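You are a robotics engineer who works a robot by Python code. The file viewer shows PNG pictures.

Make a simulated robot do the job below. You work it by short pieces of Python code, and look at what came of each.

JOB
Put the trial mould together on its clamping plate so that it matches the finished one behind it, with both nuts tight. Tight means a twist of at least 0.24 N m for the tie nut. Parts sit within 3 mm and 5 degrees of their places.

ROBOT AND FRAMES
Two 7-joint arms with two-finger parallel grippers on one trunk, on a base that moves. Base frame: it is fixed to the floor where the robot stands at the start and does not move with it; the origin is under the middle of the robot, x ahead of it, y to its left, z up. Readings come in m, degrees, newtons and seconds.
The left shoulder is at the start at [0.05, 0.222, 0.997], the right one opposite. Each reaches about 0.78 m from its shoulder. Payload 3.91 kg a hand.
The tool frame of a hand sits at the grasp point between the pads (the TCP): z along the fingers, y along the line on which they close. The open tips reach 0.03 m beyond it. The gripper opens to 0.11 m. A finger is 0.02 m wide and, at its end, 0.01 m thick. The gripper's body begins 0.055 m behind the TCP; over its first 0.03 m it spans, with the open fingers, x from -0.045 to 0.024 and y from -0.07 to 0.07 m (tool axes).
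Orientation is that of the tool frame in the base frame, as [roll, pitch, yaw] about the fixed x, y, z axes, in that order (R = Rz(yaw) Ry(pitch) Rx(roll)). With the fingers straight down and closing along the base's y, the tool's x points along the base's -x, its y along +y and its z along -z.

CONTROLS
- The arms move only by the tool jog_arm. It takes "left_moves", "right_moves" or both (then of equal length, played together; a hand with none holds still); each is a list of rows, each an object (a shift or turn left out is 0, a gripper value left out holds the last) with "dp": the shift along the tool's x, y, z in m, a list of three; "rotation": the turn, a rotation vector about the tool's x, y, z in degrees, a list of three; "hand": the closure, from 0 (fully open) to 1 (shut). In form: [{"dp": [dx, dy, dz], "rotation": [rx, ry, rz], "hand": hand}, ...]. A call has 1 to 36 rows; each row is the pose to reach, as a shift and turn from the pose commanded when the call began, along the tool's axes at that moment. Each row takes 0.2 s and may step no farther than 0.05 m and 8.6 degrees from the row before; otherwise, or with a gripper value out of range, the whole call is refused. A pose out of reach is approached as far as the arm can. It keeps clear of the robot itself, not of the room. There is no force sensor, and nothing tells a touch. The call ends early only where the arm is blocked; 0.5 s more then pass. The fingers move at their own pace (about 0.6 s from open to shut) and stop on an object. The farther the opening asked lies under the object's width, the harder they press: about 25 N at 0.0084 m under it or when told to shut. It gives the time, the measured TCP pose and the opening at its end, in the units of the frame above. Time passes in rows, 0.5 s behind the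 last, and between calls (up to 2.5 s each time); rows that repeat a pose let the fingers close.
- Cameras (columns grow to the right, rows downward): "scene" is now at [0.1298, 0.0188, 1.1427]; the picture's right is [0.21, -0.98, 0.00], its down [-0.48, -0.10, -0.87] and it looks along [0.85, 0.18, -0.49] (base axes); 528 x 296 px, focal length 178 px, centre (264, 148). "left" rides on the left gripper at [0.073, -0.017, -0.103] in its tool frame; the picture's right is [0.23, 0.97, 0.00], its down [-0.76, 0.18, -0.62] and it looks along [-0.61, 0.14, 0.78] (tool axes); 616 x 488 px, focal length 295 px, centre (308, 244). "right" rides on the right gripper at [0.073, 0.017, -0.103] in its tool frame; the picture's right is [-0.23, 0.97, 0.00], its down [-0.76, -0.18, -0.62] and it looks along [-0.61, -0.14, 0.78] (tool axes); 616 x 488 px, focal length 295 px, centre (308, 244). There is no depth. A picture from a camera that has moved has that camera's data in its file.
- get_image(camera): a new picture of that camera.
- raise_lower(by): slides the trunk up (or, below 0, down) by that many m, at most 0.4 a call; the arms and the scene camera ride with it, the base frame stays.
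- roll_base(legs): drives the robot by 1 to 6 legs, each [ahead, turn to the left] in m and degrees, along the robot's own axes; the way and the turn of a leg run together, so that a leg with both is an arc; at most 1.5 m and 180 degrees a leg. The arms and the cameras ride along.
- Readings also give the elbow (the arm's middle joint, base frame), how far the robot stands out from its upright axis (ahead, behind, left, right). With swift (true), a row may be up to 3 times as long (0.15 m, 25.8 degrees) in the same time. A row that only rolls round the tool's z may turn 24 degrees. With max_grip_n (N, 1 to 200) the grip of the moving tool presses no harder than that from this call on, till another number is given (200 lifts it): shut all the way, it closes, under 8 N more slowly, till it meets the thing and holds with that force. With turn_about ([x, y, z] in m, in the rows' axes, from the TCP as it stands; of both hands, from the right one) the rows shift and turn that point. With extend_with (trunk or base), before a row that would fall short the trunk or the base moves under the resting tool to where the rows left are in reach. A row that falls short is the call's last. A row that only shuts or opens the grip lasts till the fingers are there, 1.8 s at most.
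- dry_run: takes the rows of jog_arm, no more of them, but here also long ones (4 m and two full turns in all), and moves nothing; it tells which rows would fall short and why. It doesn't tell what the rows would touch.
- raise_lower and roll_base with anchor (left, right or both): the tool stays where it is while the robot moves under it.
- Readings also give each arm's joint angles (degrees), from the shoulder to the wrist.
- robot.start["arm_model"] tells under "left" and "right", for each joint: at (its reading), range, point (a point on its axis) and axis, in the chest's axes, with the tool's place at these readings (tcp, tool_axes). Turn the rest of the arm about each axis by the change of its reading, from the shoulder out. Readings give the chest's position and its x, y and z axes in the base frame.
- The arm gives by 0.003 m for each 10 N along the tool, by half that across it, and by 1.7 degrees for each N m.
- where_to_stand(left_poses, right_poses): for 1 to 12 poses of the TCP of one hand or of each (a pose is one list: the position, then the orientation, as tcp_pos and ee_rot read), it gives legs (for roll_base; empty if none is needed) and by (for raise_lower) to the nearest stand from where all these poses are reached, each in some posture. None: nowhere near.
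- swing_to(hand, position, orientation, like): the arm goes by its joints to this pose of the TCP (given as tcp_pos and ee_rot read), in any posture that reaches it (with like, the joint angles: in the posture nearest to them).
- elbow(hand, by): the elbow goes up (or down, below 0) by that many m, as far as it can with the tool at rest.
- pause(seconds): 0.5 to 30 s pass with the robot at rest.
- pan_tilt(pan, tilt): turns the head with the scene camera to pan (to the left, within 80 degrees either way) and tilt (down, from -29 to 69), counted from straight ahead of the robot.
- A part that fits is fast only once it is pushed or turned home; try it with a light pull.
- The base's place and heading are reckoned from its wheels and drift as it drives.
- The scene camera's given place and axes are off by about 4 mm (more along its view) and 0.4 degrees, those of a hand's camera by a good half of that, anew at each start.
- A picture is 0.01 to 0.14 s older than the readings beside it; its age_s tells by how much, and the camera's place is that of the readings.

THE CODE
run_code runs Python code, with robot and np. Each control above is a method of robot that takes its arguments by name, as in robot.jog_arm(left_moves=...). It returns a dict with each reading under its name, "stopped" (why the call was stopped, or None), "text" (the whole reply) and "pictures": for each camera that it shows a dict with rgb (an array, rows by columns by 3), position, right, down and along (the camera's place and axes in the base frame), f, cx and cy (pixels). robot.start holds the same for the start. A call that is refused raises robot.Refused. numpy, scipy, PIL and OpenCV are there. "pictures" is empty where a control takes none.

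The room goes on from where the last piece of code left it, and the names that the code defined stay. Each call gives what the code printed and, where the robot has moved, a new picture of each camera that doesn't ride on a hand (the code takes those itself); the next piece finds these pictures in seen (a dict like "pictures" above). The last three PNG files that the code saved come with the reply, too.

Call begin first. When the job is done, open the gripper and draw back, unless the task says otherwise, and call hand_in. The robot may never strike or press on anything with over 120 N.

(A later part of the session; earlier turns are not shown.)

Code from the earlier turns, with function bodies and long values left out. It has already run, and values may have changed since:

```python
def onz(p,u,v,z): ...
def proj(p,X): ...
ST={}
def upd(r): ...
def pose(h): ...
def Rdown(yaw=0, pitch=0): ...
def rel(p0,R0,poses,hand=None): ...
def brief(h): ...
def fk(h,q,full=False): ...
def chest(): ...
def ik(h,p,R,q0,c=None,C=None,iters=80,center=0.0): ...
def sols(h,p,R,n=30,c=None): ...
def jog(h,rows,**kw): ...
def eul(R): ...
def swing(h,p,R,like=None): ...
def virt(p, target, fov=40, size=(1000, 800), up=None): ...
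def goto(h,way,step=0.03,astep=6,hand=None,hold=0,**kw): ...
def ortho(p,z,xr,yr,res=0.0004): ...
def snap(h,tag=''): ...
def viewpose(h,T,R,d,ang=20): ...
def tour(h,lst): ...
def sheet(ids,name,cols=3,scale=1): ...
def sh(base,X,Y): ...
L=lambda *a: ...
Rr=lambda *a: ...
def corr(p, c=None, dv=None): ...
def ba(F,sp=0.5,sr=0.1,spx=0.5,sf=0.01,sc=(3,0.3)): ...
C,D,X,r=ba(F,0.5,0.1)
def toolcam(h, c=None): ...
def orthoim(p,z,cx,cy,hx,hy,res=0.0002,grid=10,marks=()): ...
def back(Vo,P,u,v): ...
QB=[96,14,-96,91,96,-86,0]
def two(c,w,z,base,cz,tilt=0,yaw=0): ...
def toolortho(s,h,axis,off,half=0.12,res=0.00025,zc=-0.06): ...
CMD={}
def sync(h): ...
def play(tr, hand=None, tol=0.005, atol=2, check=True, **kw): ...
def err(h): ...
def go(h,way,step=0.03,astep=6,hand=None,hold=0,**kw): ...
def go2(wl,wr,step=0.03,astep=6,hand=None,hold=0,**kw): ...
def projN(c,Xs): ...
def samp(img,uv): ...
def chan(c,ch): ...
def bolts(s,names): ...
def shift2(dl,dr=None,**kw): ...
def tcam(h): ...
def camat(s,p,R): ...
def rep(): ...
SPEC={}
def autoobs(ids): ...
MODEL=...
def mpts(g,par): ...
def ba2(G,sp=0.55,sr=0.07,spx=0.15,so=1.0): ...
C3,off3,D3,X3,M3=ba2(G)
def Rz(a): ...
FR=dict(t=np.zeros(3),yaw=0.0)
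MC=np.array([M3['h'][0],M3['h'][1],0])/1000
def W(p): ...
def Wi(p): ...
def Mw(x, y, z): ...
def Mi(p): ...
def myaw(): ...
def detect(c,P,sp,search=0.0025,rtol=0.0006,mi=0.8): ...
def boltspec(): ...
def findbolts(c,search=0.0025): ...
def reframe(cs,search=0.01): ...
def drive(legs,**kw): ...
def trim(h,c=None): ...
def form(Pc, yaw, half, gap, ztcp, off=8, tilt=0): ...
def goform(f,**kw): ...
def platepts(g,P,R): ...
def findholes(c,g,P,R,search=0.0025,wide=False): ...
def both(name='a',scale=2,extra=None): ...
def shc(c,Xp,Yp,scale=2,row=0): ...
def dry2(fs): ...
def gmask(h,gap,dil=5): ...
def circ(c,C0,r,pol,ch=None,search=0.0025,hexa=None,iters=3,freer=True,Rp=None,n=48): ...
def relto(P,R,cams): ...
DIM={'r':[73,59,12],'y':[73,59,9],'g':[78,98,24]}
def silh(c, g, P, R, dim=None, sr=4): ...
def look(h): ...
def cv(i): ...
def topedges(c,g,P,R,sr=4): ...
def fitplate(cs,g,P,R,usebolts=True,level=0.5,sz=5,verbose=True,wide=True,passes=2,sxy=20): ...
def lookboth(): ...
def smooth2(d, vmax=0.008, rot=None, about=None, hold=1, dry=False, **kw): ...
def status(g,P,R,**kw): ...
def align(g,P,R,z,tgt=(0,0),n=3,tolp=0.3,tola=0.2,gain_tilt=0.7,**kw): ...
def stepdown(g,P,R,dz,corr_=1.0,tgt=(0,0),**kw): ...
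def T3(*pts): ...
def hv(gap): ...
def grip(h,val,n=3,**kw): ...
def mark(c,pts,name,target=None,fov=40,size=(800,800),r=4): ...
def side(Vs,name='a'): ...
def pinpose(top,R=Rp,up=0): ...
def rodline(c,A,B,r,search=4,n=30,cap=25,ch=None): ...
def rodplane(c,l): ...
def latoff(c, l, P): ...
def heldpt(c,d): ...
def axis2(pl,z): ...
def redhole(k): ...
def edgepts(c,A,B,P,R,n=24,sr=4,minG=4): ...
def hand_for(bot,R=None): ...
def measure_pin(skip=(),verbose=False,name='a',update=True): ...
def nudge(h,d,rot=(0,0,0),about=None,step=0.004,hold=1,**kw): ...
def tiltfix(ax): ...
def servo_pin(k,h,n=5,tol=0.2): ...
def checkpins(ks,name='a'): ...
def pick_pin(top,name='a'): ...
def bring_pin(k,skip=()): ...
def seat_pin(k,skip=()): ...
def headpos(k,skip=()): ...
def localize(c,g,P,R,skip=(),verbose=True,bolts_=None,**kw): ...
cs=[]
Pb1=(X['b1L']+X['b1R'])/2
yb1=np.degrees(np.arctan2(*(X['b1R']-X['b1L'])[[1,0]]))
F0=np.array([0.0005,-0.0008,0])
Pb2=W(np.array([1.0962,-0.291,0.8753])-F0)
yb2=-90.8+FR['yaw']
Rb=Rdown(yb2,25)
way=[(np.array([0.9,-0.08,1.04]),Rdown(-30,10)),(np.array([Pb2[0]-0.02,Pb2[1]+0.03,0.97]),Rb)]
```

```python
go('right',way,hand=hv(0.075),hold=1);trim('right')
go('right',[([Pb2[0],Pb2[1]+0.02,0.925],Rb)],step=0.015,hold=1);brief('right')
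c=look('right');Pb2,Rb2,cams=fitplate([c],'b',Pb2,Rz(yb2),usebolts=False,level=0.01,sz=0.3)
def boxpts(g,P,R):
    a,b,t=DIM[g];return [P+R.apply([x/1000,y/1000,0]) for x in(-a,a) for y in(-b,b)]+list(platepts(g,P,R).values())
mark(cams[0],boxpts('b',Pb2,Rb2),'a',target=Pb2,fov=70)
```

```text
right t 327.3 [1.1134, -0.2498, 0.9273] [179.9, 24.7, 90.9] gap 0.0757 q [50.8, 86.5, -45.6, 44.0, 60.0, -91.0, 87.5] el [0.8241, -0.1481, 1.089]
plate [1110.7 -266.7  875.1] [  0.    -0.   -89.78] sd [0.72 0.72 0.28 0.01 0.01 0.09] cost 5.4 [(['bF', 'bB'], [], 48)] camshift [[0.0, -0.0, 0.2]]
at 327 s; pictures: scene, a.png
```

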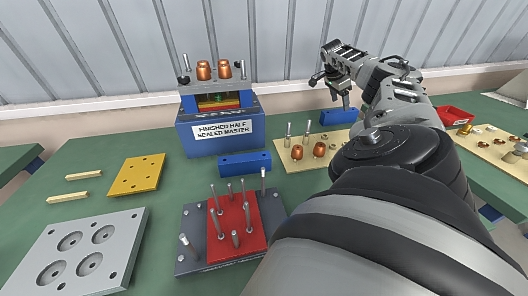

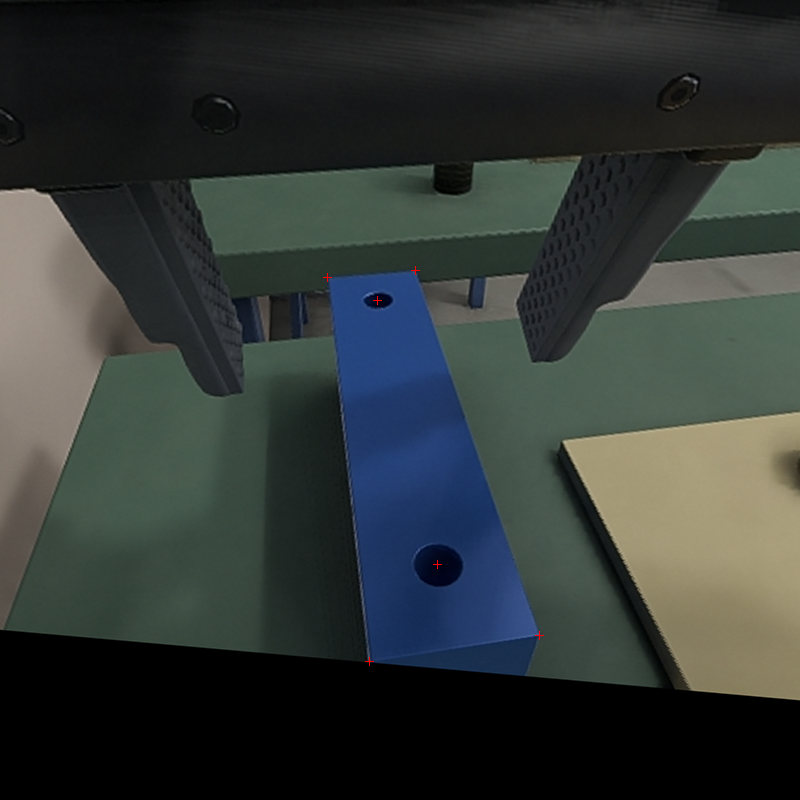

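```python
yb2=Rb2.as_euler('xyz',degrees=True)[2];Rb=Rdown(yb2,25)
G_=Pb2+Rb2.apply([-0.004,0,-0.012]);trim('right',cams[0])
go('right',[(G_,Rb)],step=0.012,hold=1)
def inhand(g,P,R,h='right',**kw):
    c=look(h);P,R,cams=fitplate([c],g,P,R,**kw);c=cams[0]
    print('   tcp in part frame',np.round(R.inv().apply(c['tcp']-P)*1000,1),'err',*err(h),'gap',ST[h+'_finger_gap']);return P,R,c
Pb2,Rb2,c=inhand('b',Pb2,Rb2,usebolts=False,level=0.01,sz=0.3)
t=Rb2.inv().apply(c['tcp']-Pb2)
if abs(t[1])>0.0008 or abs(t[0]+0.004)>0.002: nudge('right',-Rb2.apply([t[0]+0.004,t[1],0]))
grip('right',1.0,n=4,max_grip_n=200)
Pb2,Rb2,c=inhand('b',Pb2,Rb2,usebolts=False,level=0.01,sz=0.3)
nudge('right',[0,0,0.016],step=0.003,hold=2,tol=0.015,atol=4)
Pb2,Rb2,c=inhand('b',Pb2+[0,0,0.009],Rb2,usebolts=False,level=2,sz=5)
upd(robot.pause(seconds=2))
Pb2,Rb2,c=inhand('b',Pb2,Rb2,usebolts=False,level=2,sz=5)
mark(c,boxpts('b',Pb2,Rb2),'a',target=Pb2,fov=70)
```

```text
plate [1110.7 -267.5  875.2] [  0.    0.  -89.9] sd [0.71 0.72 0.29 0.01 0.01 0.09] cost 10.8 [(['bF'], [], 26)] camshift [[-0.0, 0.0, -0.5]]
   tcp in part frame [ -4.3   0.2 -13.3] err [ 0.6  0.4 -0.1] [-0.4  -0.    0.28] gap 0.0757
plate [1110.7 -267.8  875.3] [  0.     0.   -89.94] sd [0.74 0.73 0.28 0.01 0.01 0.17] cost 5.0 [(['bF'], [], 10)] camshift [[0.0, 0.0, -0.4]]
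   tcp in part frame [ -4.6  -0.1 -13.2] err [ 0.4  0.5 -0.1] [-0.4  -0.09  0.22] gap 0.0359
plate [1110.1 -264.3  890.7] [ -0.22  -0.53 -89.91] sd [ 0.86 20.05  1.91  1.94  2.    0.47] cost 0.9 [([], [], 6)] camshift [[0.0, -0.0, -0.1]]
   tcp in part frame [ -0.7  -0.  -11.9] err [-1.5 -0.3  0.2] [-0.2   0.09  0.03] gap 0.0359
plate [1110.2 -267.4  891.3] [  0.79   0.72 -90.08] sd [1.   0.8  1.35 0.91 0.75 0.63] cost 5.5 [(['bF'], [], 10)] camshift [[-0.0, 0.0, -0.0]]
   tcp in part frame [ -4.  -0. -13.] err [-1.2  0.1 -0.3] [-0.2   0.09  0.03] gap 0.0359
at 335 s; pictures: scene, a.png
```

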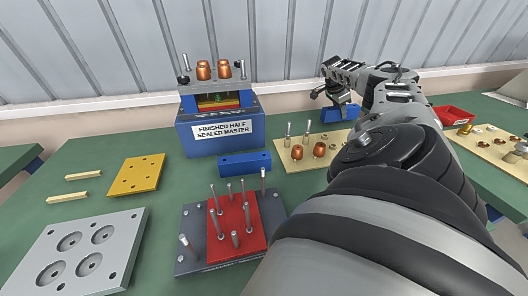

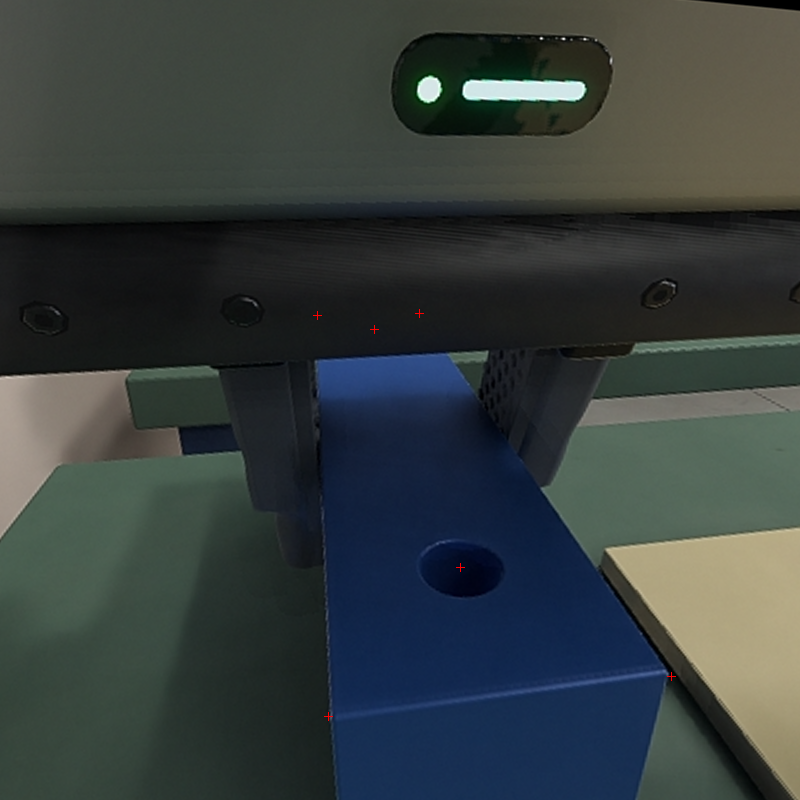

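```python
HB=dict(P=c['R'].inv().apply(Pb2-c['tcp']),R=c['R'].inv()*Rz(yb2))
nudge('right',[0,0,0.12],step=0.015,hold=0)
hd=ST['robot x, y, heading'];pc=np.array([hd[0],hd[1],1.07])+Rz(hd[2]).apply([0.42,-0.27,0])
way=[(np.array([0.98,-0.12,1.04]),Rdown(-30,25)),(pc,Rdown(hd[2]-20,25))]
print(pc,robot.dry_run(right_moves=rel(*CMD['right'],way))['text'])
```

```text
[0.9066 0.264  1.07  ] every row is in reach
at 337 s; pictures: scene
```

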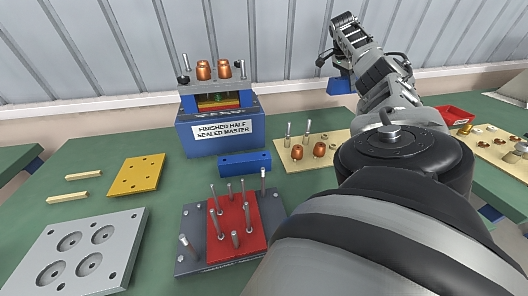

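```python
way=[(np.array([0.98,-0.15,1.04]),Rdown(-50,25)),(np.array([0.87,-0.06,1.06]),Rdown(-25,25))]
print(robot.dry_run(right_moves=rel(*CMD['right'],way))['text'])
go('right',way,step=0.025,astep=5);brief('right')
drive([[-0.12,0]])
hd=ST['robot x, y, heading'];pc=np.array([hd[0],hd[1],1.07])+Rz(hd[2]).apply([0.42,-0.30,0]);print(pc)
go('right',[(pc,Rdown(hd[2]-20,25))],step=0.025,astep=5);brief('right')
c=look('right');P=c['tcp']+c['R'].apply(HB['P']);mark(c,boxpts('b',P,c['R']*HB['R']),'a',target=P,fov=70)
```

```text
every row is in reach
right t 340.0 [0.8672, -0.062, 1.0573] [-179.6, 25.3, 155.7] gap 0.0359 q [73.8, 134.7, -47.6, 138.0, 95.9, -95.1, 74.2] el [0.6098, -0.2417, 1.1636]
None [0.326, 0.0963, 42.5] [0.3255, 0.0981, 1.0962] [0.7367, 0.6762, 0.0001]
[0.8383 0.1589 1.07  ]
right t 345.0 [0.8384, 0.1609, 1.0705] [179.7, 24.9, -158.0] gap 0.0359 q [-16.1, 127.4, 31.1, 118.4, 103.4, -70.9, 67.2] el [0.7164, -0.1519, 1.2711]
at 345 s; pictures: scene, a.png
```

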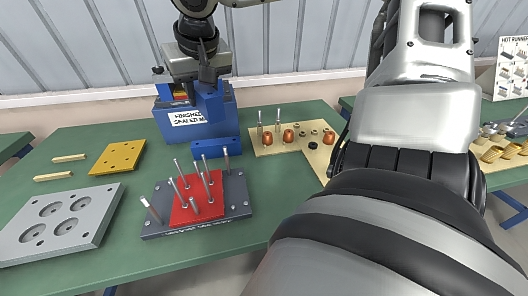

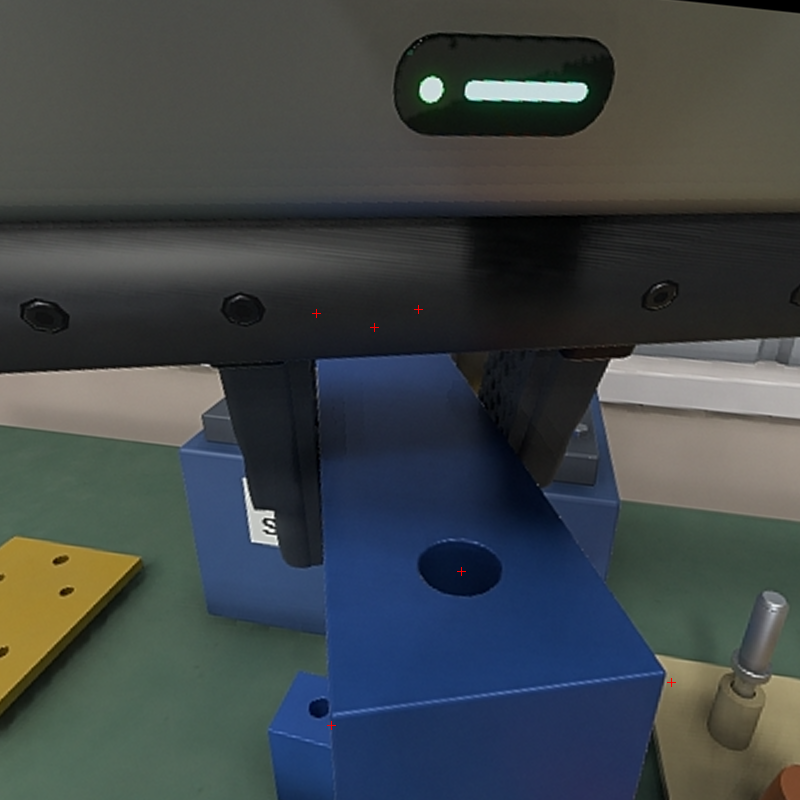

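```python
drive([[0,46]]);print(ST['stands out'])
drive([[0.27,0]])
hd=ST['robot x, y, heading'];drive([[0,-(hd[2]-0.8)/1.04]])
upd(robot.pan_tilt(pan=-10,tilt=42));sync('left');sync('right');brief('left');brief('right')
```

```text
None [0.323, 0.1053, 90.5] [0.3251, 0.0986, 1.0952] [-0.0122, 0.9999, -0.0006]
[0.45, 0.293, 0.572, 0.528]
None [0.3196, 0.3706, 90.4] [0.3216, 0.3709, 1.0948] [-0.0103, 0.9999, -0.0008]
None [0.3235, 0.3698, 2.0] [0.3227, 0.3696, 1.094] [0.9992, 0.0389, -0.0006]
left t 355.4 [0.6172, 0.7019, 1.0585] [179.9, 0.0, 92.3] gap 0.1097 q [124.9, 77.9, -94.3, 122.8, 113.1, -110.5, -41.2] el [0.4194, 0.8821, 1.1396]
right t 355.4 [0.7553, 0.0821, 1.0705] [-180.0, 25.1, 162.3] gap 0.0359 q [-16.0, 127.3, 30.9, 118.6, 103.1, -70.7, 66.8] el [0.4587, -0.0778, 1.271]
at 355 s; pictures: scene
```

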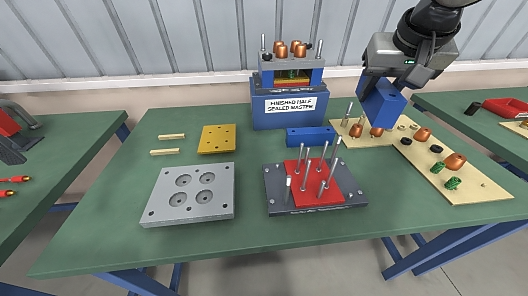

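```python
go('left',[([0.74,0.33,1.04],Rdown(-90,0))],hold=1);c=look('left')
V=mark(c,[W(X[k]) for k in MODEL['h']],'a',target=Mw(0,0,850),fov=70)
print(findbolts(c,0.01))
```

```text
{}
at 359 s; pictures: scene, a.png
```

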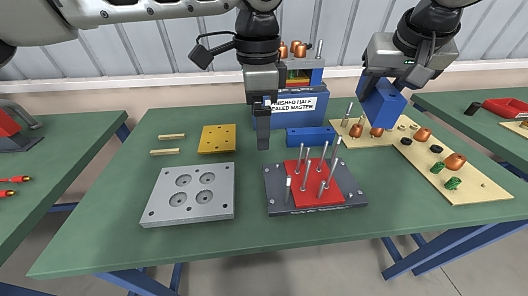

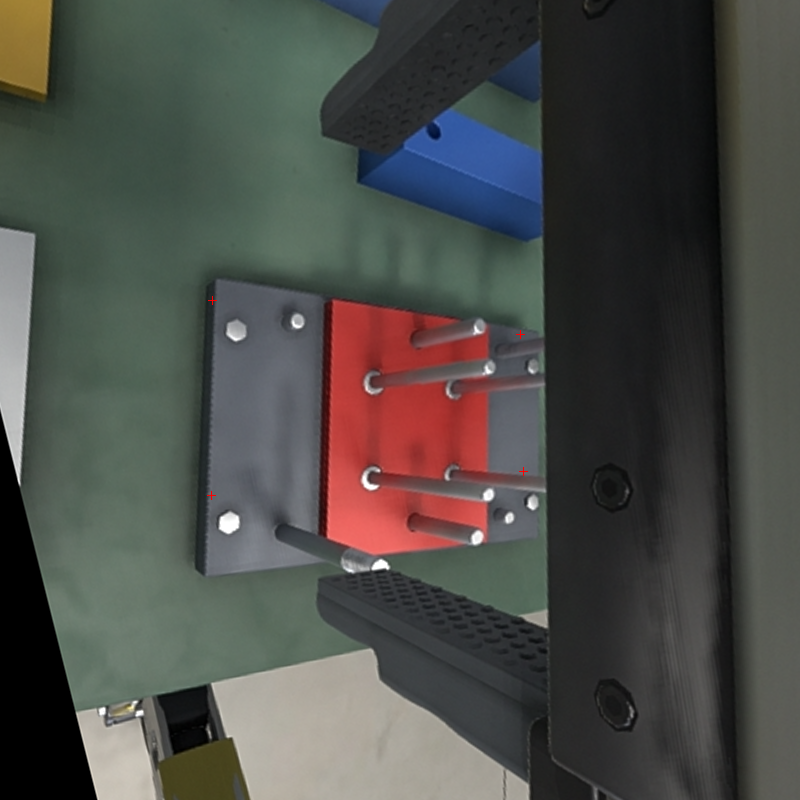

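```python
def frame_from(V,clicks):
    A=np.array([X[k][:2] for k in clicks])-MC[:2];B=np.array([onz(V,*uv,0.8432)[:2] for uv in clicks.values()])
    a=A-A.mean(0);b=B-B.mean(0);ang=np.degrees(np.arctan2((a[:,0]*b[:,1]-a[:,1]*b[:,0]).sum(),(a*b).sum()))
    FR['yaw']=ang;FR['t']=np.r_[B.mean(0)-Rz(ang).apply(np.r_[A.mean(0),0])[:2]-MC[:2],0];print(FR)
frame_from(V,dict(hBL=(236,330),hFL=(228,522),hBR=(532,366),hFR=(532,502)))
reframe([c],0.0025)
def basepose():
    hd=ST['robot x, y, heading'];print('base in first frame',Wi([hd[0],hd[1],0])[:2],hd[2]-FR['yaw'])
basepose()
nudge('left',[-0.05,0.03,0],step=0.03);nudge('right',[-0.03,-0.03,0],step=0.03)
hd=ST['robot x, y, heading'];drive([[0.408-Wi([hd[0],hd[1],0])[0],0]])
upd(robot.pause(seconds=1));sync('left');sync('right')
cs=[]
for p in([0.73,0.30,1.04],[0.71,0.27,1.04]):
    go('left',[(p,Rdown(-90,0))],hold=1);cs.append(look('left'))
reframe(cs);reframe(cs,0.0025);basepose()
```

```text
{'t': array([-0.0179, -0.0006,  0.    ]), 'yaw': np.float64(-0.11229110634022176)}
[['hFL', 'hBL', 'hFR', 'hBR']]
frame [-17.8872  -1.051   -0.0743  -0.0866] cost 4.3
base in first frame [0.3411 0.3703] 2.0865794006570946
None [0.3877, 0.3693, 2.4] [0.3896, 0.3716, 1.0953] [0.9992, 0.0406, -0.0009]
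[['hFL', 'hBL', 'hFR'], ['hFL', 'hBL', 'hFR']]
frame [-16.6628  -1.0249  -0.2325  -0.0093] cost 2.0
[['hFL', 'hBL', 'hFR'], ['hFL', 'hBL', 'hFR']]
frame [-16.6644  -1.0262  -0.2291  -0.01  ] cost 2.1
base in first frame [0.4047 0.3704] 2.409973493971045
at 365 s; pictures: scene
```

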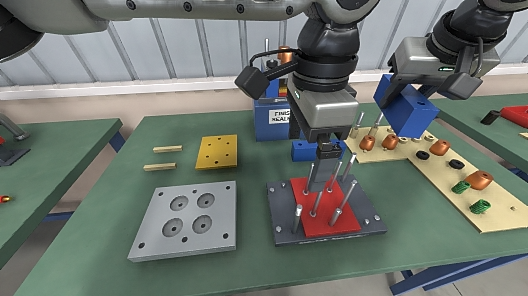

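```python
go('left',[([0.74,0.45,1.04],Rdown(-90,0))])
Rs=Rdown(myaw(),25)
def tcp_for(P,R,H): 
    Rh=R*H['R'].inv();return np.array(P)-Rh.apply(H['P']),Rh
Ps=W([0.745,-0.02,0.8753]);HB['P']=-Rdown(0,25).inv().apply([-0.0046,0,-0.0132]);HB['R']=Rdown(0,25).inv()
way=[tcp_for(Ps+[0,0,0.18],Rz(myaw()),HB),tcp_for(Ps+[0,0,0.012],Rz(myaw()),HB)]
print(robot.dry_run(right_moves=rel(*CMD['right'],way))['text'])
go('right',way,step=0.02,astep=5,hold=1);brief('right');c=trim('right')
P=c['tcp']+c['R'].apply(HB['P']);mark(c,boxpts('b',P,c['R']*HB['R']),'a',target=P,fov=80)
```

```text
every row is in reach
right t 370.5 [0.7232, -0.0193, 0.8732] [-179.6, 25.1, 178.4] gap 0.0359 q [-29.4, 52.0, 38.3, 134.7, 57.8, -90.6, 20.0] el [0.3839, -0.0919, 0.9362]
at 371 s; pictures: scene, a.png
```

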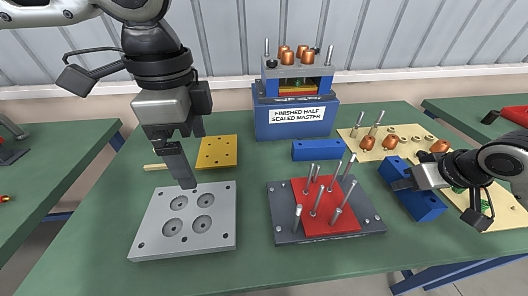

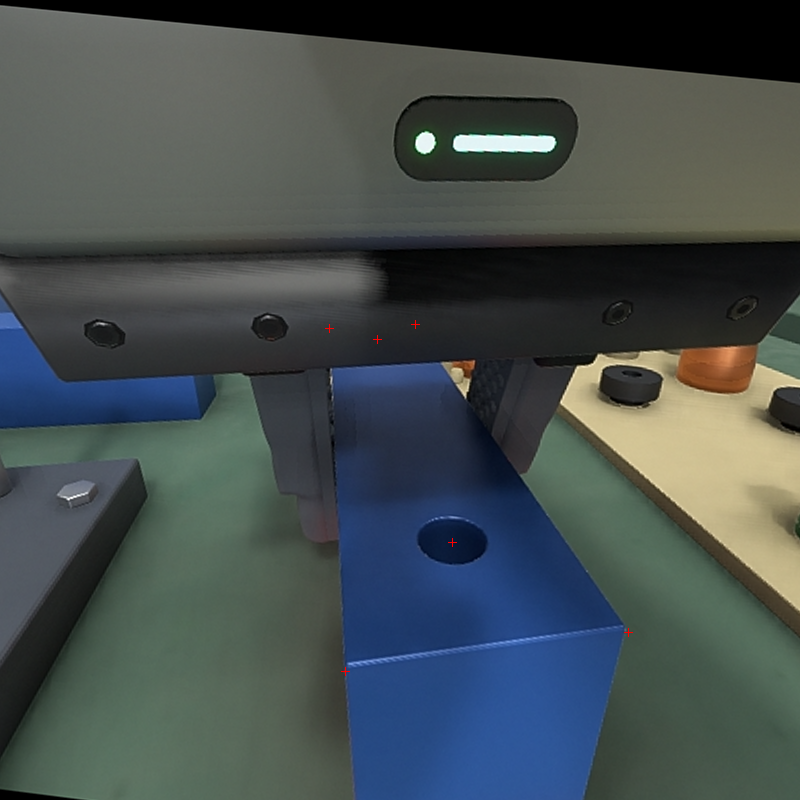

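```python
go('right',[tcp_for(Ps+[0,0,-0.0005],Rz(myaw()),HB)],step=0.003,hold=1);print(err('right'))
grip('right',hv(0.06),n=3)
nudge('right',[0,0,0.09],step=0.02)
go('right',[([0.80,0.0,1.08],Rdown(0,15))]);brief('right')
p=[0.76,0.02,1.08];R=Rdown(90,0)
q,e,el,m=ik('right',p,R,QB,center=0.3);print(q,e,el,m)
try:
    swing('right',p,R,like=q);brief('right');CMD['right']=(np.array(p),R)
except robot.Refused as e: print('refused',e)
```

```text
(array([ 0. , -1.4,  0.1]), array([ 0.18, -0.2 ,  0.  ]))
right t 376.6 [0.7986, -0.0014, 1.0795] [179.8, 15.1, -179.9] gap 0.0601 q [-16.9, 106.5, 39.2, 107.6, 104.7, -91.6, 29.5] el [0.5053, -0.1285, 1.1818]
[ 124.8883   74.3737  -95.9416  106.6838  107.8001 -113.53    -52.1205] 4.4080646576085304e-16 [ 0.5419 -0.1255  1.1494] 1.4700167733057583
right t 381.5 [0.7611, 0.0215, 1.0802] [179.8, 0.1, -90.2] gap 0.0601 q [121.0, 74.4, -91.5, 106.5, 107.1, -114.5, -51.9] el [0.5435, -0.1251, 1.145]
at 382 s; pictures: scene
```

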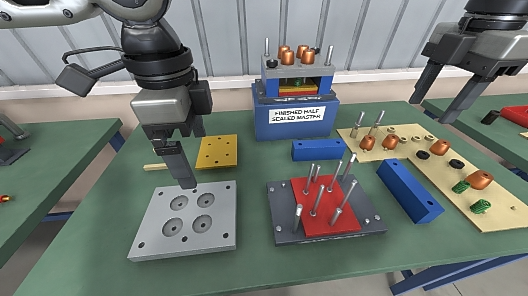

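```python
# master's box: bottom front corners from earlier views
print(onz(cv(4),616-1197/3,330-425/3,0.8193), onz(cv(13),616-(985-616),330-(447-330),0.8193))
def formt(Pc,yaw,half,gap,zc,off=8,tilt=12):
    out=[]
    for s in(1,-1):
        R=Rdown(yaw-90*s,tilt);corner=np.array([Pc[0],Pc[1],zc])+Rz(yaw).apply([s*off/1000,s*(half+gap)/1000,0])
        out.append((corner-R.apply([-0.0100,0,0.0295]),R))
    return out
Py=W(M3['y'][:3]/1000);yy=M3['y'][3]+FR['yaw'];Ry=Rz(yy);print(Py)
for nm,f in(('pick',formt(Py,yy,59,-3,0.838)),('lift',formt(Py,yy,59,-3,0.965)),('over',formt(Mw(0,0,0),yy,59,-3,0.965)),('seat',formt(Mw(0,0,0),yy,59,-3,0.855))):
    for h,(p,R) in zip(('left','right'),f):
        q,e,el,m=ik(h,p,R,QB,center=0.3);print(nm,h,p,np.round(q),round(e,4),el,round(m))
```

```text
[1.012  0.3271 0.8193] [1.0065 0.0585 0.8193]
[0.9461 0.4536 0.8422]
pick left [0.9557 0.5253 0.8648] [ 81.  23. -82.  59.  91. -84. -59.] 0.0 [0.7046 0.7059 1.0546] 31
pick right [0.9365 0.3819 0.8648] [ 81.  11. -83.  61.  87. -81. -37.] 0.0 [0.7424 0.1281 1.0525] 34
lift left [0.9557 0.5253 0.9918] [ 97.  22. -86.  57. 102. -93. -57.] 0.0 [0.7066 0.7018 1.1315] 22
lift right [0.9365 0.3819 0.9918] [ 97.  10. -85.  59. 100. -89. -37.] 0.0 [0.7432 0.1321 1.1328] 26
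over left [0.7301 0.27   0.9918] [103.   2. -87.  95. 103. -80.   1.] 0.0 [0.7207 0.5977 1.1615] 25
over right [0.711  0.1266 0.9918] [ 98.  79. -79. 130. 110. -93. -32.] 0.0 [ 0.5359 -0.1324  1.1085] 14
seat left [0.7301 0.27   0.8818] [ 87.   2. -92.  97.  86. -76.   2.] 0.0 [0.7278 0.5982 1.0772] 25
seat right [0.711  0.1266 0.8818] [ 70.  80. -75. 133.  91. -79. -35.] 0.0 [ 0.526 -0.135  1.076] 11
at 382 s; pictures: none, as the robot has not moved
```

```python
sync('left')
f=formt(Py,yy,59,6,0.97);dry2([f,formt(Py,yy,59,-3,0.838)])
goform(f,hand=0.6,step=0.025,hold=1)
for h in CMD: trim(h)
goform(formt(Py,yy,59,6,0.875),step=0.015,hold=1)
cs=both();Py,Ry,cams=fitplate(cs,'y',Py,Ry,usebolts=False,level=0.01,sz=0.3)
for h in CMD: brief(h);print(err(h))
```

```text
every row is in reach
plate [945.5 454.  842.1] [-0.   -0.   -1.16] sd [0.52 0.55 0.26 0.01 0.01 0.09] cost 6.4 [(['yF', 'yB', 'yBL', 'yBR'], [], 43), (['yFL', 'yBL', 'yFR'], [], 13)] camshift [[0.0, -0.2, 0.2], [-0.0, 0.2, 0.1]]
left t 387.5 [0.9567, 0.5348, 0.9029] [180.0, 12.1, 88.6] gap 0.0435 q [92.6, 24.4, -97.0, 59.4, 105.5, -80.0, -60.3] el [0.7024, 0.7146, 1.1031]
(array([0.8, 0.5, 1.1]), array([-0.1 ,  0.  , -0.15]))
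right t 387.5 [0.9343, 0.371, 0.9051] [180.0, 12.0, -91.6] gap 0.0439 q [93.1, 13.3, -96.9, 64.0, 102.5, -76.1, -36.8] el [0.7437, 0.1171, 1.1091]
(array([-2. , -1.9,  3.3]), array([-0.  , -0.  , -0.35]))
at 388 s; pictures: scene, a.png
```

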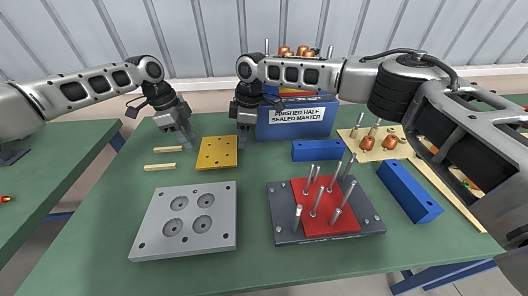

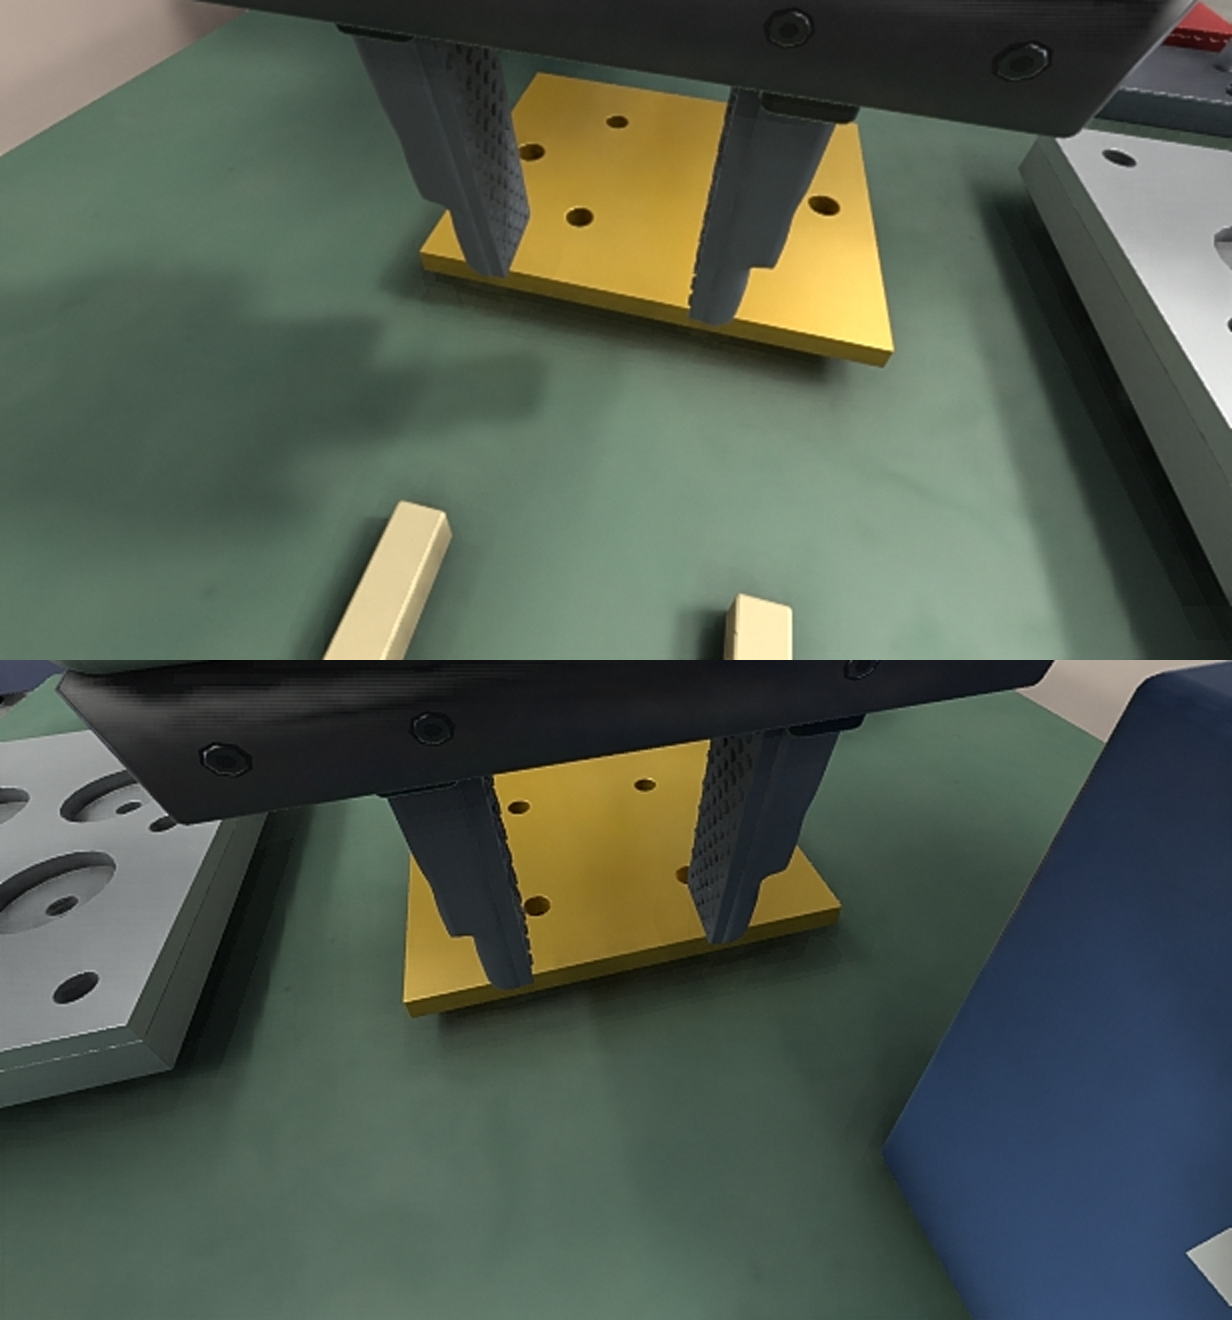

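```python
for t in(8,9,10): print(t,[np.round((np.array([616,330])-proj(cams[0],Py+Ry.apply([-0.073,0.059,-z/1000])))*2,1) for z in(0,t)])
def corners(P,R,cams):
    out=[]
    for c in cams:
        q=R.inv().apply(c['tcp']+c['R'].apply([-0.010,0,0.0295])-P)*1000;out.append(q)
        print('  ',c['hand'],'corner in plate frame',np.round(q,1),'rot',np.round((R.inv()*c['R']*Rdown(-90 if c['hand']=='left' else 90).inv()).as_rotvec(degrees=True),2),'cmd err',*err(c['hand']))
    return out
yy=Ry.as_euler('xyz',degrees=True)[2]
for h,c in zip(('left','right'),cams): trim(h,c)
goform(formt(Py,yy,59,4,0.8365),step=0.008,hold=1)
cs=lookboth();Py,Ry,cams=fitplate(cs,'y',Py,Ry,usebolts=False,level=0.01,sz=0.3);q=corners(Py,Ry,cams)
d=[Ry.apply(np.array([8*s,60*s,-5.7])-qq)/1000 for s,qq in zip((1,-1),q)];shift2(*d,step=0.002,hold=1)
cs=both();Py,Ry,cams=fitplate(cs,'y',Py,Ry,usebolts=False,level=0.01,sz=0.3);q=corners(Py,Ry,cams)
```

```text
8 [array([894.5, 351.5]), array([885. , 367.2])]
9 [array([894.5, 351.5]), array([883.9, 369.1])]
10 [array([894.5, 351.5]), array([882.7, 371. ])]
plate [946.1 453.4 842. ] [-0.   -0.   -1.02] sd [0.53 0.55 0.28 0.01 0.01 0.19] cost 2.7 [(['yBL'], [], 11), (['yFR', 'yBR'], [], 14)] camshift [[0.2, 0.3, 0.3], [-0.2, -0.3, 0.6]]
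   left corner in plate frame [ 8.4 63.7 -7.2] rot [-11.58  -0.06   0.09] cmd err [ 0.4 -0.  -0.4] [ 0.4  -0.1   0.38]
   right corner in plate frame [ -7.5 -62.6  -6.5] rot [12.    0.01 -0.11] cmd err [ 0.2  1.6 -0.2] [-0.   -0.1  -0.07]
plate [946.1 454.3 842. ] [-0.   -0.   -1.11] sd [0.52 0.53 0.26 0.01 0.01 0.13] cost 5.0 [(['yF', 'yBL'], [], 13), (['yFR', 'yBR'], [], 14)] camshift [[-0.1, 0.0, 0.2], [0.1, -0.0, -0.4]]
   left corner in plate frame [ 8.  60.1 -4.7] rot [-11.58  -0.05   0.28] cmd err [-0.3 -0.2  0.5] [ 0.4  -0.1   0.38]
   right corner in plate frame [ -7.2 -60.9  -6.1] rot [12.11 -0.06 -0.1 ] cmd err [ 0.8  0.  -1.8] [-0.   -0.1  -0.07]
at 390 s; pictures: scene, a.png
```

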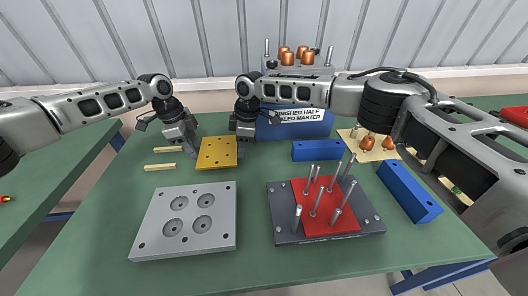

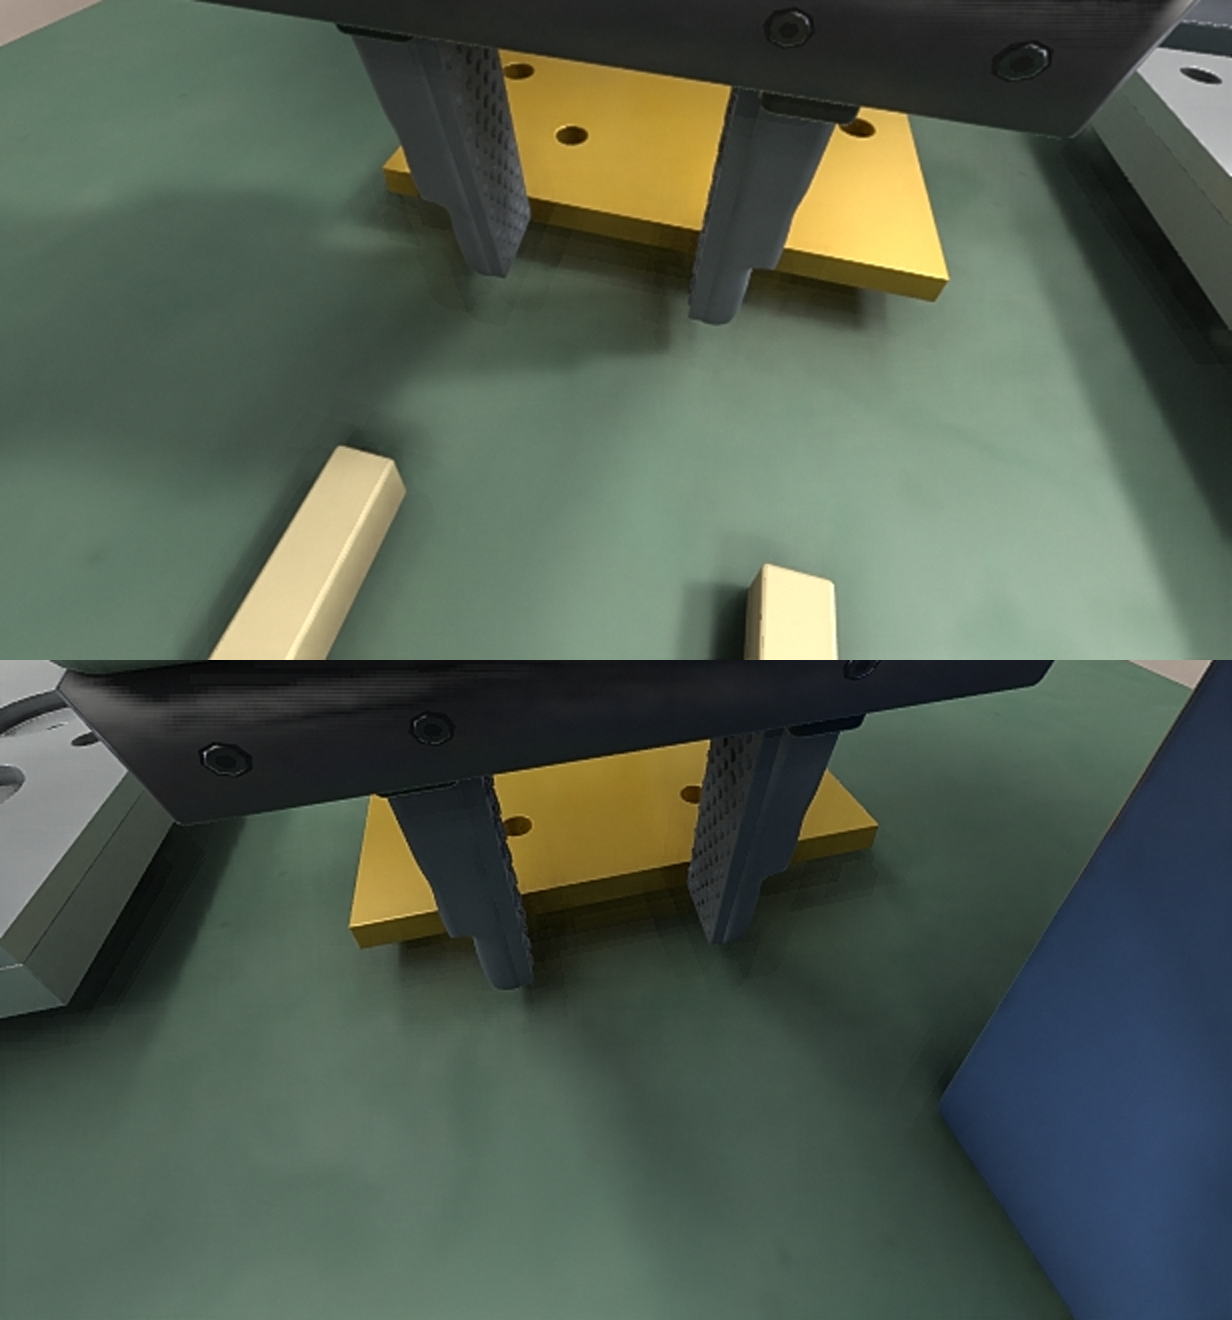

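```python
DIM['y']=[73,59,8]
def topedges(c,g,P,R,sr=4):
    a,b,t=DIM[g];o=R.inv().apply(c['position']-P)*1000;out={}
    for nm,(A,B,vis) in dict(B=((a,-b),(a,b),o[0]>a),F=((-a,-b),(-a,b),o[0]<-a),L=((-a,b),(a,b),o[1]>b),R=((-a,-b),(a,-b),o[1]<-b)).items():
        if not vis: out[nm+'t']=edgepts(c,(*A,0),(*B,0),P,R,n=40,sr=sr)
        elif g in NEAR: out[nm+'n']=edgepts(c,(*A,0),(*B,0),P,R,n=24,sr=min(sr,4))
    return out
NEAR={'y'}
for c in cams:
    for nm,e in topedges(c,'y',Py,Ry,3).items():
        if e: print(c['hand'],nm,len(e),np.round(np.median([abs((Ry.inv().apply(onz(c,*m,Py[2])-Py)*1000)[0 if nm[0] in'BF' else 1]) for Lp,nn,m in e]),2))
uy=Ry.apply([0,1,0])
shift2(-uy*0.002+[0,0,-0.0005],uy*0.0028+[0,0,0.0003],step=0.001,hold=1,tol=0.008)
Py,Ry,cams=fitplate(lookboth(),'y',Py,Ry,usebolts=False,level=0.2,sz=0.3);q=corners(Py,Ry,cams)
shift2(-uy*0.003,uy*0.003,step=0.001,hold=1,tol=0.009)
Py,Ry,cams=fitplate(lookboth(),'y',Py,Ry,usebolts=False,level=0.2,sz=0.3);q=corners(Py,Ry,cams)
shift2([0,0,0.006],step=0.002,hold=2,tol=0.009);upd(robot.pause(seconds=2))
cs=both();Py,Ry,cams=fitplate(cs,'y',Py+[0,0,0.005],Ry,usebolts=False,level=0.7,sz=3);q=corners(Py,Ry,cams)
```

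```text
left Ft 22 72.95
left Ln 12 58.95
right Bt 6 73.17
right Ft 17 73.04
right Rn 13 59.14
plate [946.6 454.2 842.1] [-0.05 -0.08 -1.17] sd [0.51 0.58 0.27 0.12 0.08 0.09] cost 7.4 [(['yF', 'yBL'], [], 33), (['yFR', 'yBR'], [], 37)] camshift [[0.0, 0.5, -0.0], [-0.0, -0.5, -0.5]]
   left corner in plate frame [ 7.8 59.8 -5.6] rot [-11.39  -0.01   0.21] cmd err [-0.1  2.2  0.4] [ 0.6  -0.11  0.18]
   right corner in plate frame [ -6.8 -59.7  -6.6] rot [11.74 -0.01 -0.14] cmd err [ 0.4 -1.4 -2.3] [-0.3   0.01  0.06]
plate [945.6 453.9 842. ] [ 0.   -0.09 -1.15] sd [0.57 0.52 0.26 0.15 0.09 0.1 ] cost 3.0 [(['yBL'], [], 33), (['yFR', 'yBR'], [], 36)] camshift [[0.4, 0.1, 0.1], [-0.4, -0.1, 0.3]]
   left corner in plate frame [ 7.3 59.8 -5.4] rot [-10.91  -0.     0.05] cmd err [-0.5  4.8  0.7] [ 1.   -0.02  0.06]
   right corner in plate frame [ -6.2 -59.6  -6.6] rot [11.27  0.04 -0.14] cmd err [ 0.8 -4.1 -2.1] [-0.8   0.02 -0.14]
plate [945.9 454.  842.5] [-0.08 -0.12 -1.16] sd [0.54 0.53 0.7  0.15 0.08 0.09] cost 8.9 [(['yF', 'yB', 'yBL'], [], 36), (['yFR', 'yBR'], [], 39)] camshift [[0.3, 0.2, -0.6], [-0.3, -0.2, 1.0]]
   left corner in plate frame [ 7.4 59.7  0.2] rot [-10.95  -0.     0.14] cmd err [-0.7  4.8 -1.5] [ 1.1  -0.02  0.06]
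   right corner in plate frame [ -6.3 -59.6  -0.5] rot [11.2   0.06 -0.12] cmd err [ 1.7 -3.7 -2.5] [-0.8   0.02 -0.14]
at 396 s; pictures: scene, a.png
```

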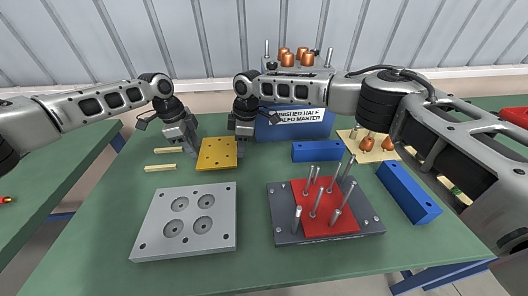

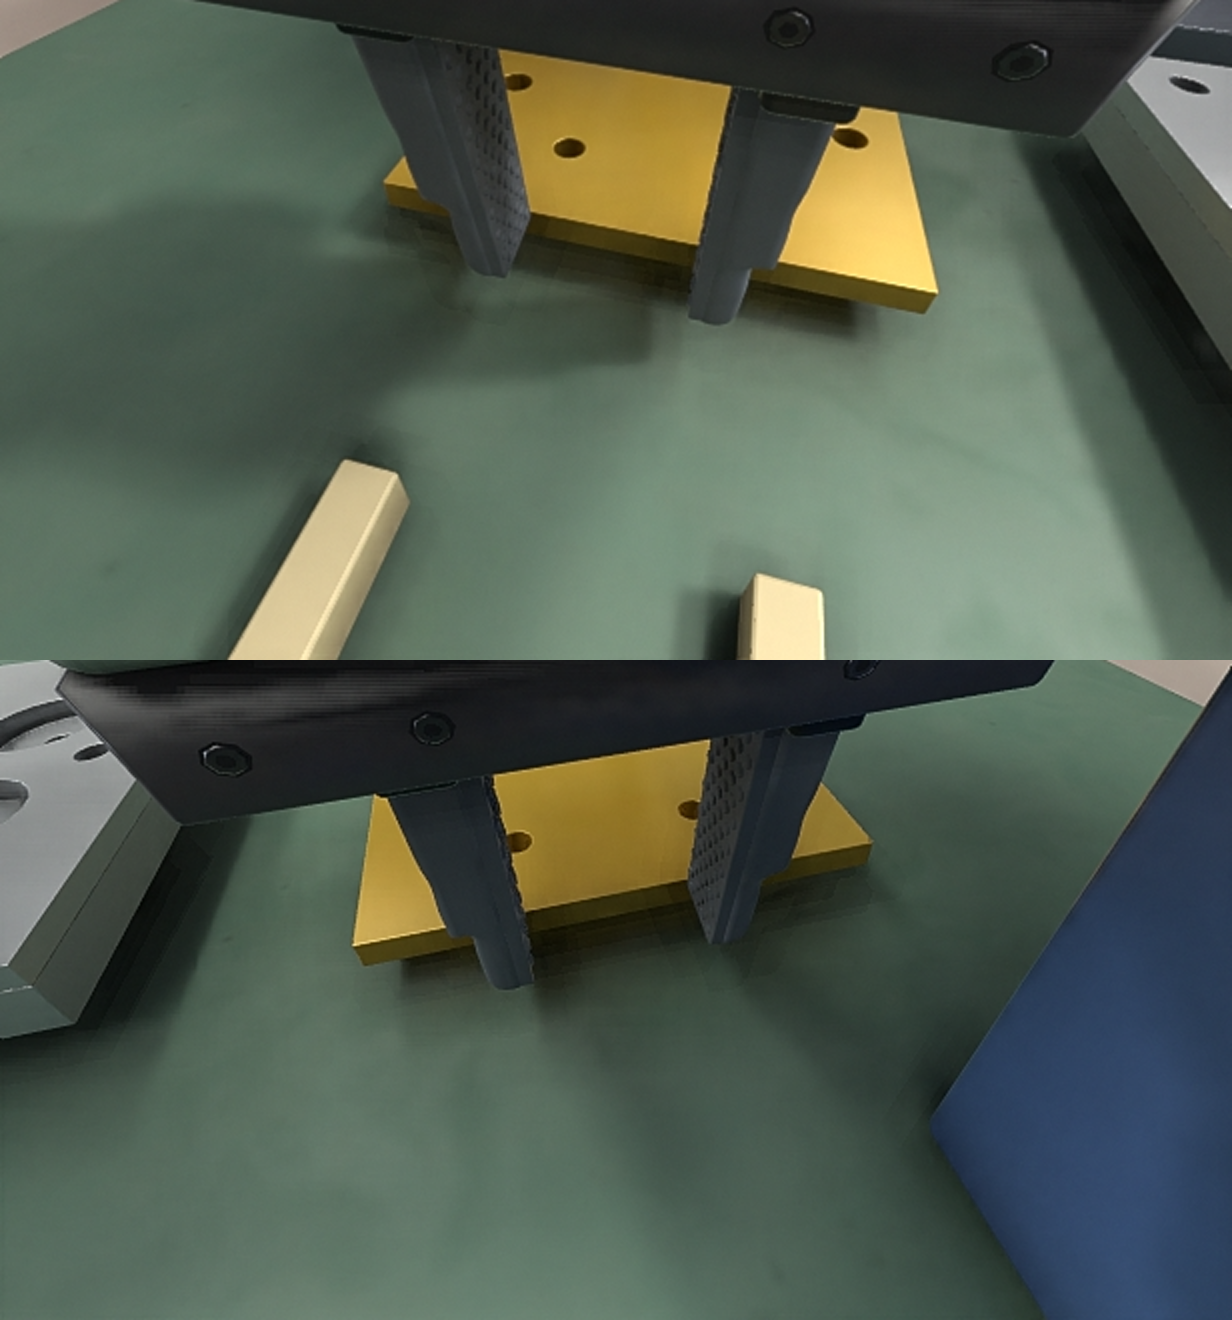

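```python
shift2(uy*0.008,-uy*0.008,step=0.002,hold=1,tol=0.009)
Py,Ry,cams=fitplate(lookboth(),'y',Py,Ry,usebolts=False,level=0.1,sz=1);q=corners(Py,Ry,cams)
d=[np.array([0,0,-5.8-qq[2]])/1000 for qq in q];shift2(*d,step=0.003,hold=1)
def st():
    global Py,Ry,cams,q
    Py,Ry,cams=fitplate(lookboth(),'y',Py,Ry,usebolts=False,level=0.5,sz=3,verbose=False);print(np.round(Py*1000,1),np.round(Ry.as_euler('xyz',degrees=True),2),[np.round(c['tcp']*1000,1) for c in cams]);q=corners(Py,Ry,cams)
st()
for i in range(4):
    shift2(-uy*(0.004 if i==0 else 0.002),uy*(0.004 if i==0 else 0.002),step=0.001,hold=1,tol=0.012);st()
print('lift')
for i in range(2):
    shift2([0,0,0.002],step=0.002,hold=0,tol=0.012);st()
```

```text
plate [945.8 453.8 842.7] [-0.01 -0.01 -1.07] sd [0.61 0.56 0.46 0.08 0.06 0.09] cost 6.4 [(['yF', 'yB', 'yBL'], [], 36), (['yFR', 'yBR'], [], 33)] camshift [[0.6, 0.4, -0.1], [-0.6, -0.4, -0.0]]
   left corner in plate frame [ 7.8 62.5  0.7] rot [-11.58   0.01   0.13] cmd err [ 0.2  0.2 -0.5] [ 0.3  -0.1   0.08]
   right corner in plate frame [ -8.  -63.1  -0.1] rot [12.07 -0.03 -0.07] cmd err [ 0.3  0.6 -1. ] [-0.1   0.   -0.04]
[946.4 454.2 841.9] [-0.03 -0.08 -1.08] [array([954.5, 533.2, 863.4]), array([937.2, 375.2, 863.6])]
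   left corner in plate frame [ 6.6 63.4 -5.3] rot [-11.58   0.02   0.17] cmd err [-1.7  0.8 -0.3] [ 0.3  -0.1   0.18]
   right corner in plate frame [ -7.7 -63.2  -5.1] rot [12.05  0.   -0.06] cmd err [-0.6 -0.4 -0.2] [-0.1   0.   -0.04]
[945.6 454.1 841.5] [-0.11  0.07 -1.1 ] [array([954.2, 529.6, 862.2]), array([936.1, 378.8, 863.7])]
   left corner in plate frame [ 7.2 60.  -6.1] rot [-11.43  -0.08   0.22] cmd err [-1.7  1.7 -0.4] [ 0.3  -0.1   0.18]
   right corner in plate frame [ -8.  -59.5  -4.8] rot [12.1  -0.13 -0.1 ] cmd err [ 0.6  0.1 -0.1] [-0.2   0.   -0.04]
[946.2 453.8 841.5] [-0.03  0.07 -1.15] [array([954.7, 529.1, 861.8]), array([937.1, 378.7, 863.3])]
   left corner in plate frame [ 7.  59.8 -6.7] rot [-11.25  -0.07   0.18] cmd err [-1.9  3.6 -0.8] [ 0.7  -0.11  0.18]
   right corner in plate frame [ -7.5 -59.5  -5.1] rot [11.79 -0.12 -0.12] cmd err [ 1.  -1.7 -0.4] [-0.4   0.01 -0.04]
[946.3 453.9 841.3] [-0.12  0.04 -1.11] [array([955.2, 528.9, 861.8]), array([937.7, 379. , 862.7])]
   left corner in plate frame [ 7.5 59.9 -6.4] rot [-10.75  -0.12   0.08] cmd err [-1.3  5.3 -0.6] [ 1.   -0.12  0.08]
   right corner in plate frame [ -7.2 -59.5  -5.7] rot [11.42 -0.03 -0.08] cmd err [ 1.4 -4.   0.2] [-0.7   0.01 -0.04]
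[945.8 453.9 841.3] [ 0.02 -0.1  -1.11] [array([954.5, 528.5, 862. ]), array([937.9, 379. , 862.3])]
   left corner in plate frame [ 7.2 59.5 -6.5] rot [-10.61   0.01   0.05] cmd err [ 0.   6.2 -0.7] [ 1.5  -0.13  0.08]
   right corner in plate frame [ -6.4 -59.6  -6. ] rot [10.84 -0.01 -0.12] cmd err [ 1.  -5.9 -0.6] [-1.2   0.12 -0.22]
lift
[946.4 453.9 842.1] [-0.02 -0.14 -1.12] [array([954.8, 528.5, 864. ]), array([938.5, 379. , 864.4])]
   left corner in plate frame [ 7.1 59.6 -5.3] rot [-10.55   0.04   0.03] cmd err [-0.9  6.1 -2.4] [ 1.5  -0.13  0.08]
   right corner in plate frame [ -6.3 -59.6  -4.7] rot [10.84 -0.04 -0.18] cmd err [ 1.2 -5.6 -1.4] [-1.3   0.13 -0.22]
[945.9 453.1 842.3] [-0.06 -0.05 -1.16] [array([954.8, 527.8, 866.5]), array([938.4, 378.3, 866.8])]
   left corner in plate frame [ 7.4 59.7 -3. ] rot [-10.39   0.11   0.01] cmd err [-1.1  6.5 -0.9] [ 1.6  -0.13  0.08]
   right corner in plate frame [ -5.9 -59.6  -2.7] rot [10.8  -0.02 -0.11] cmd err [ 3.2 -6.  -2.3] [-1.3   0.13 -0.22]
at 403 s; pictures: scene
```

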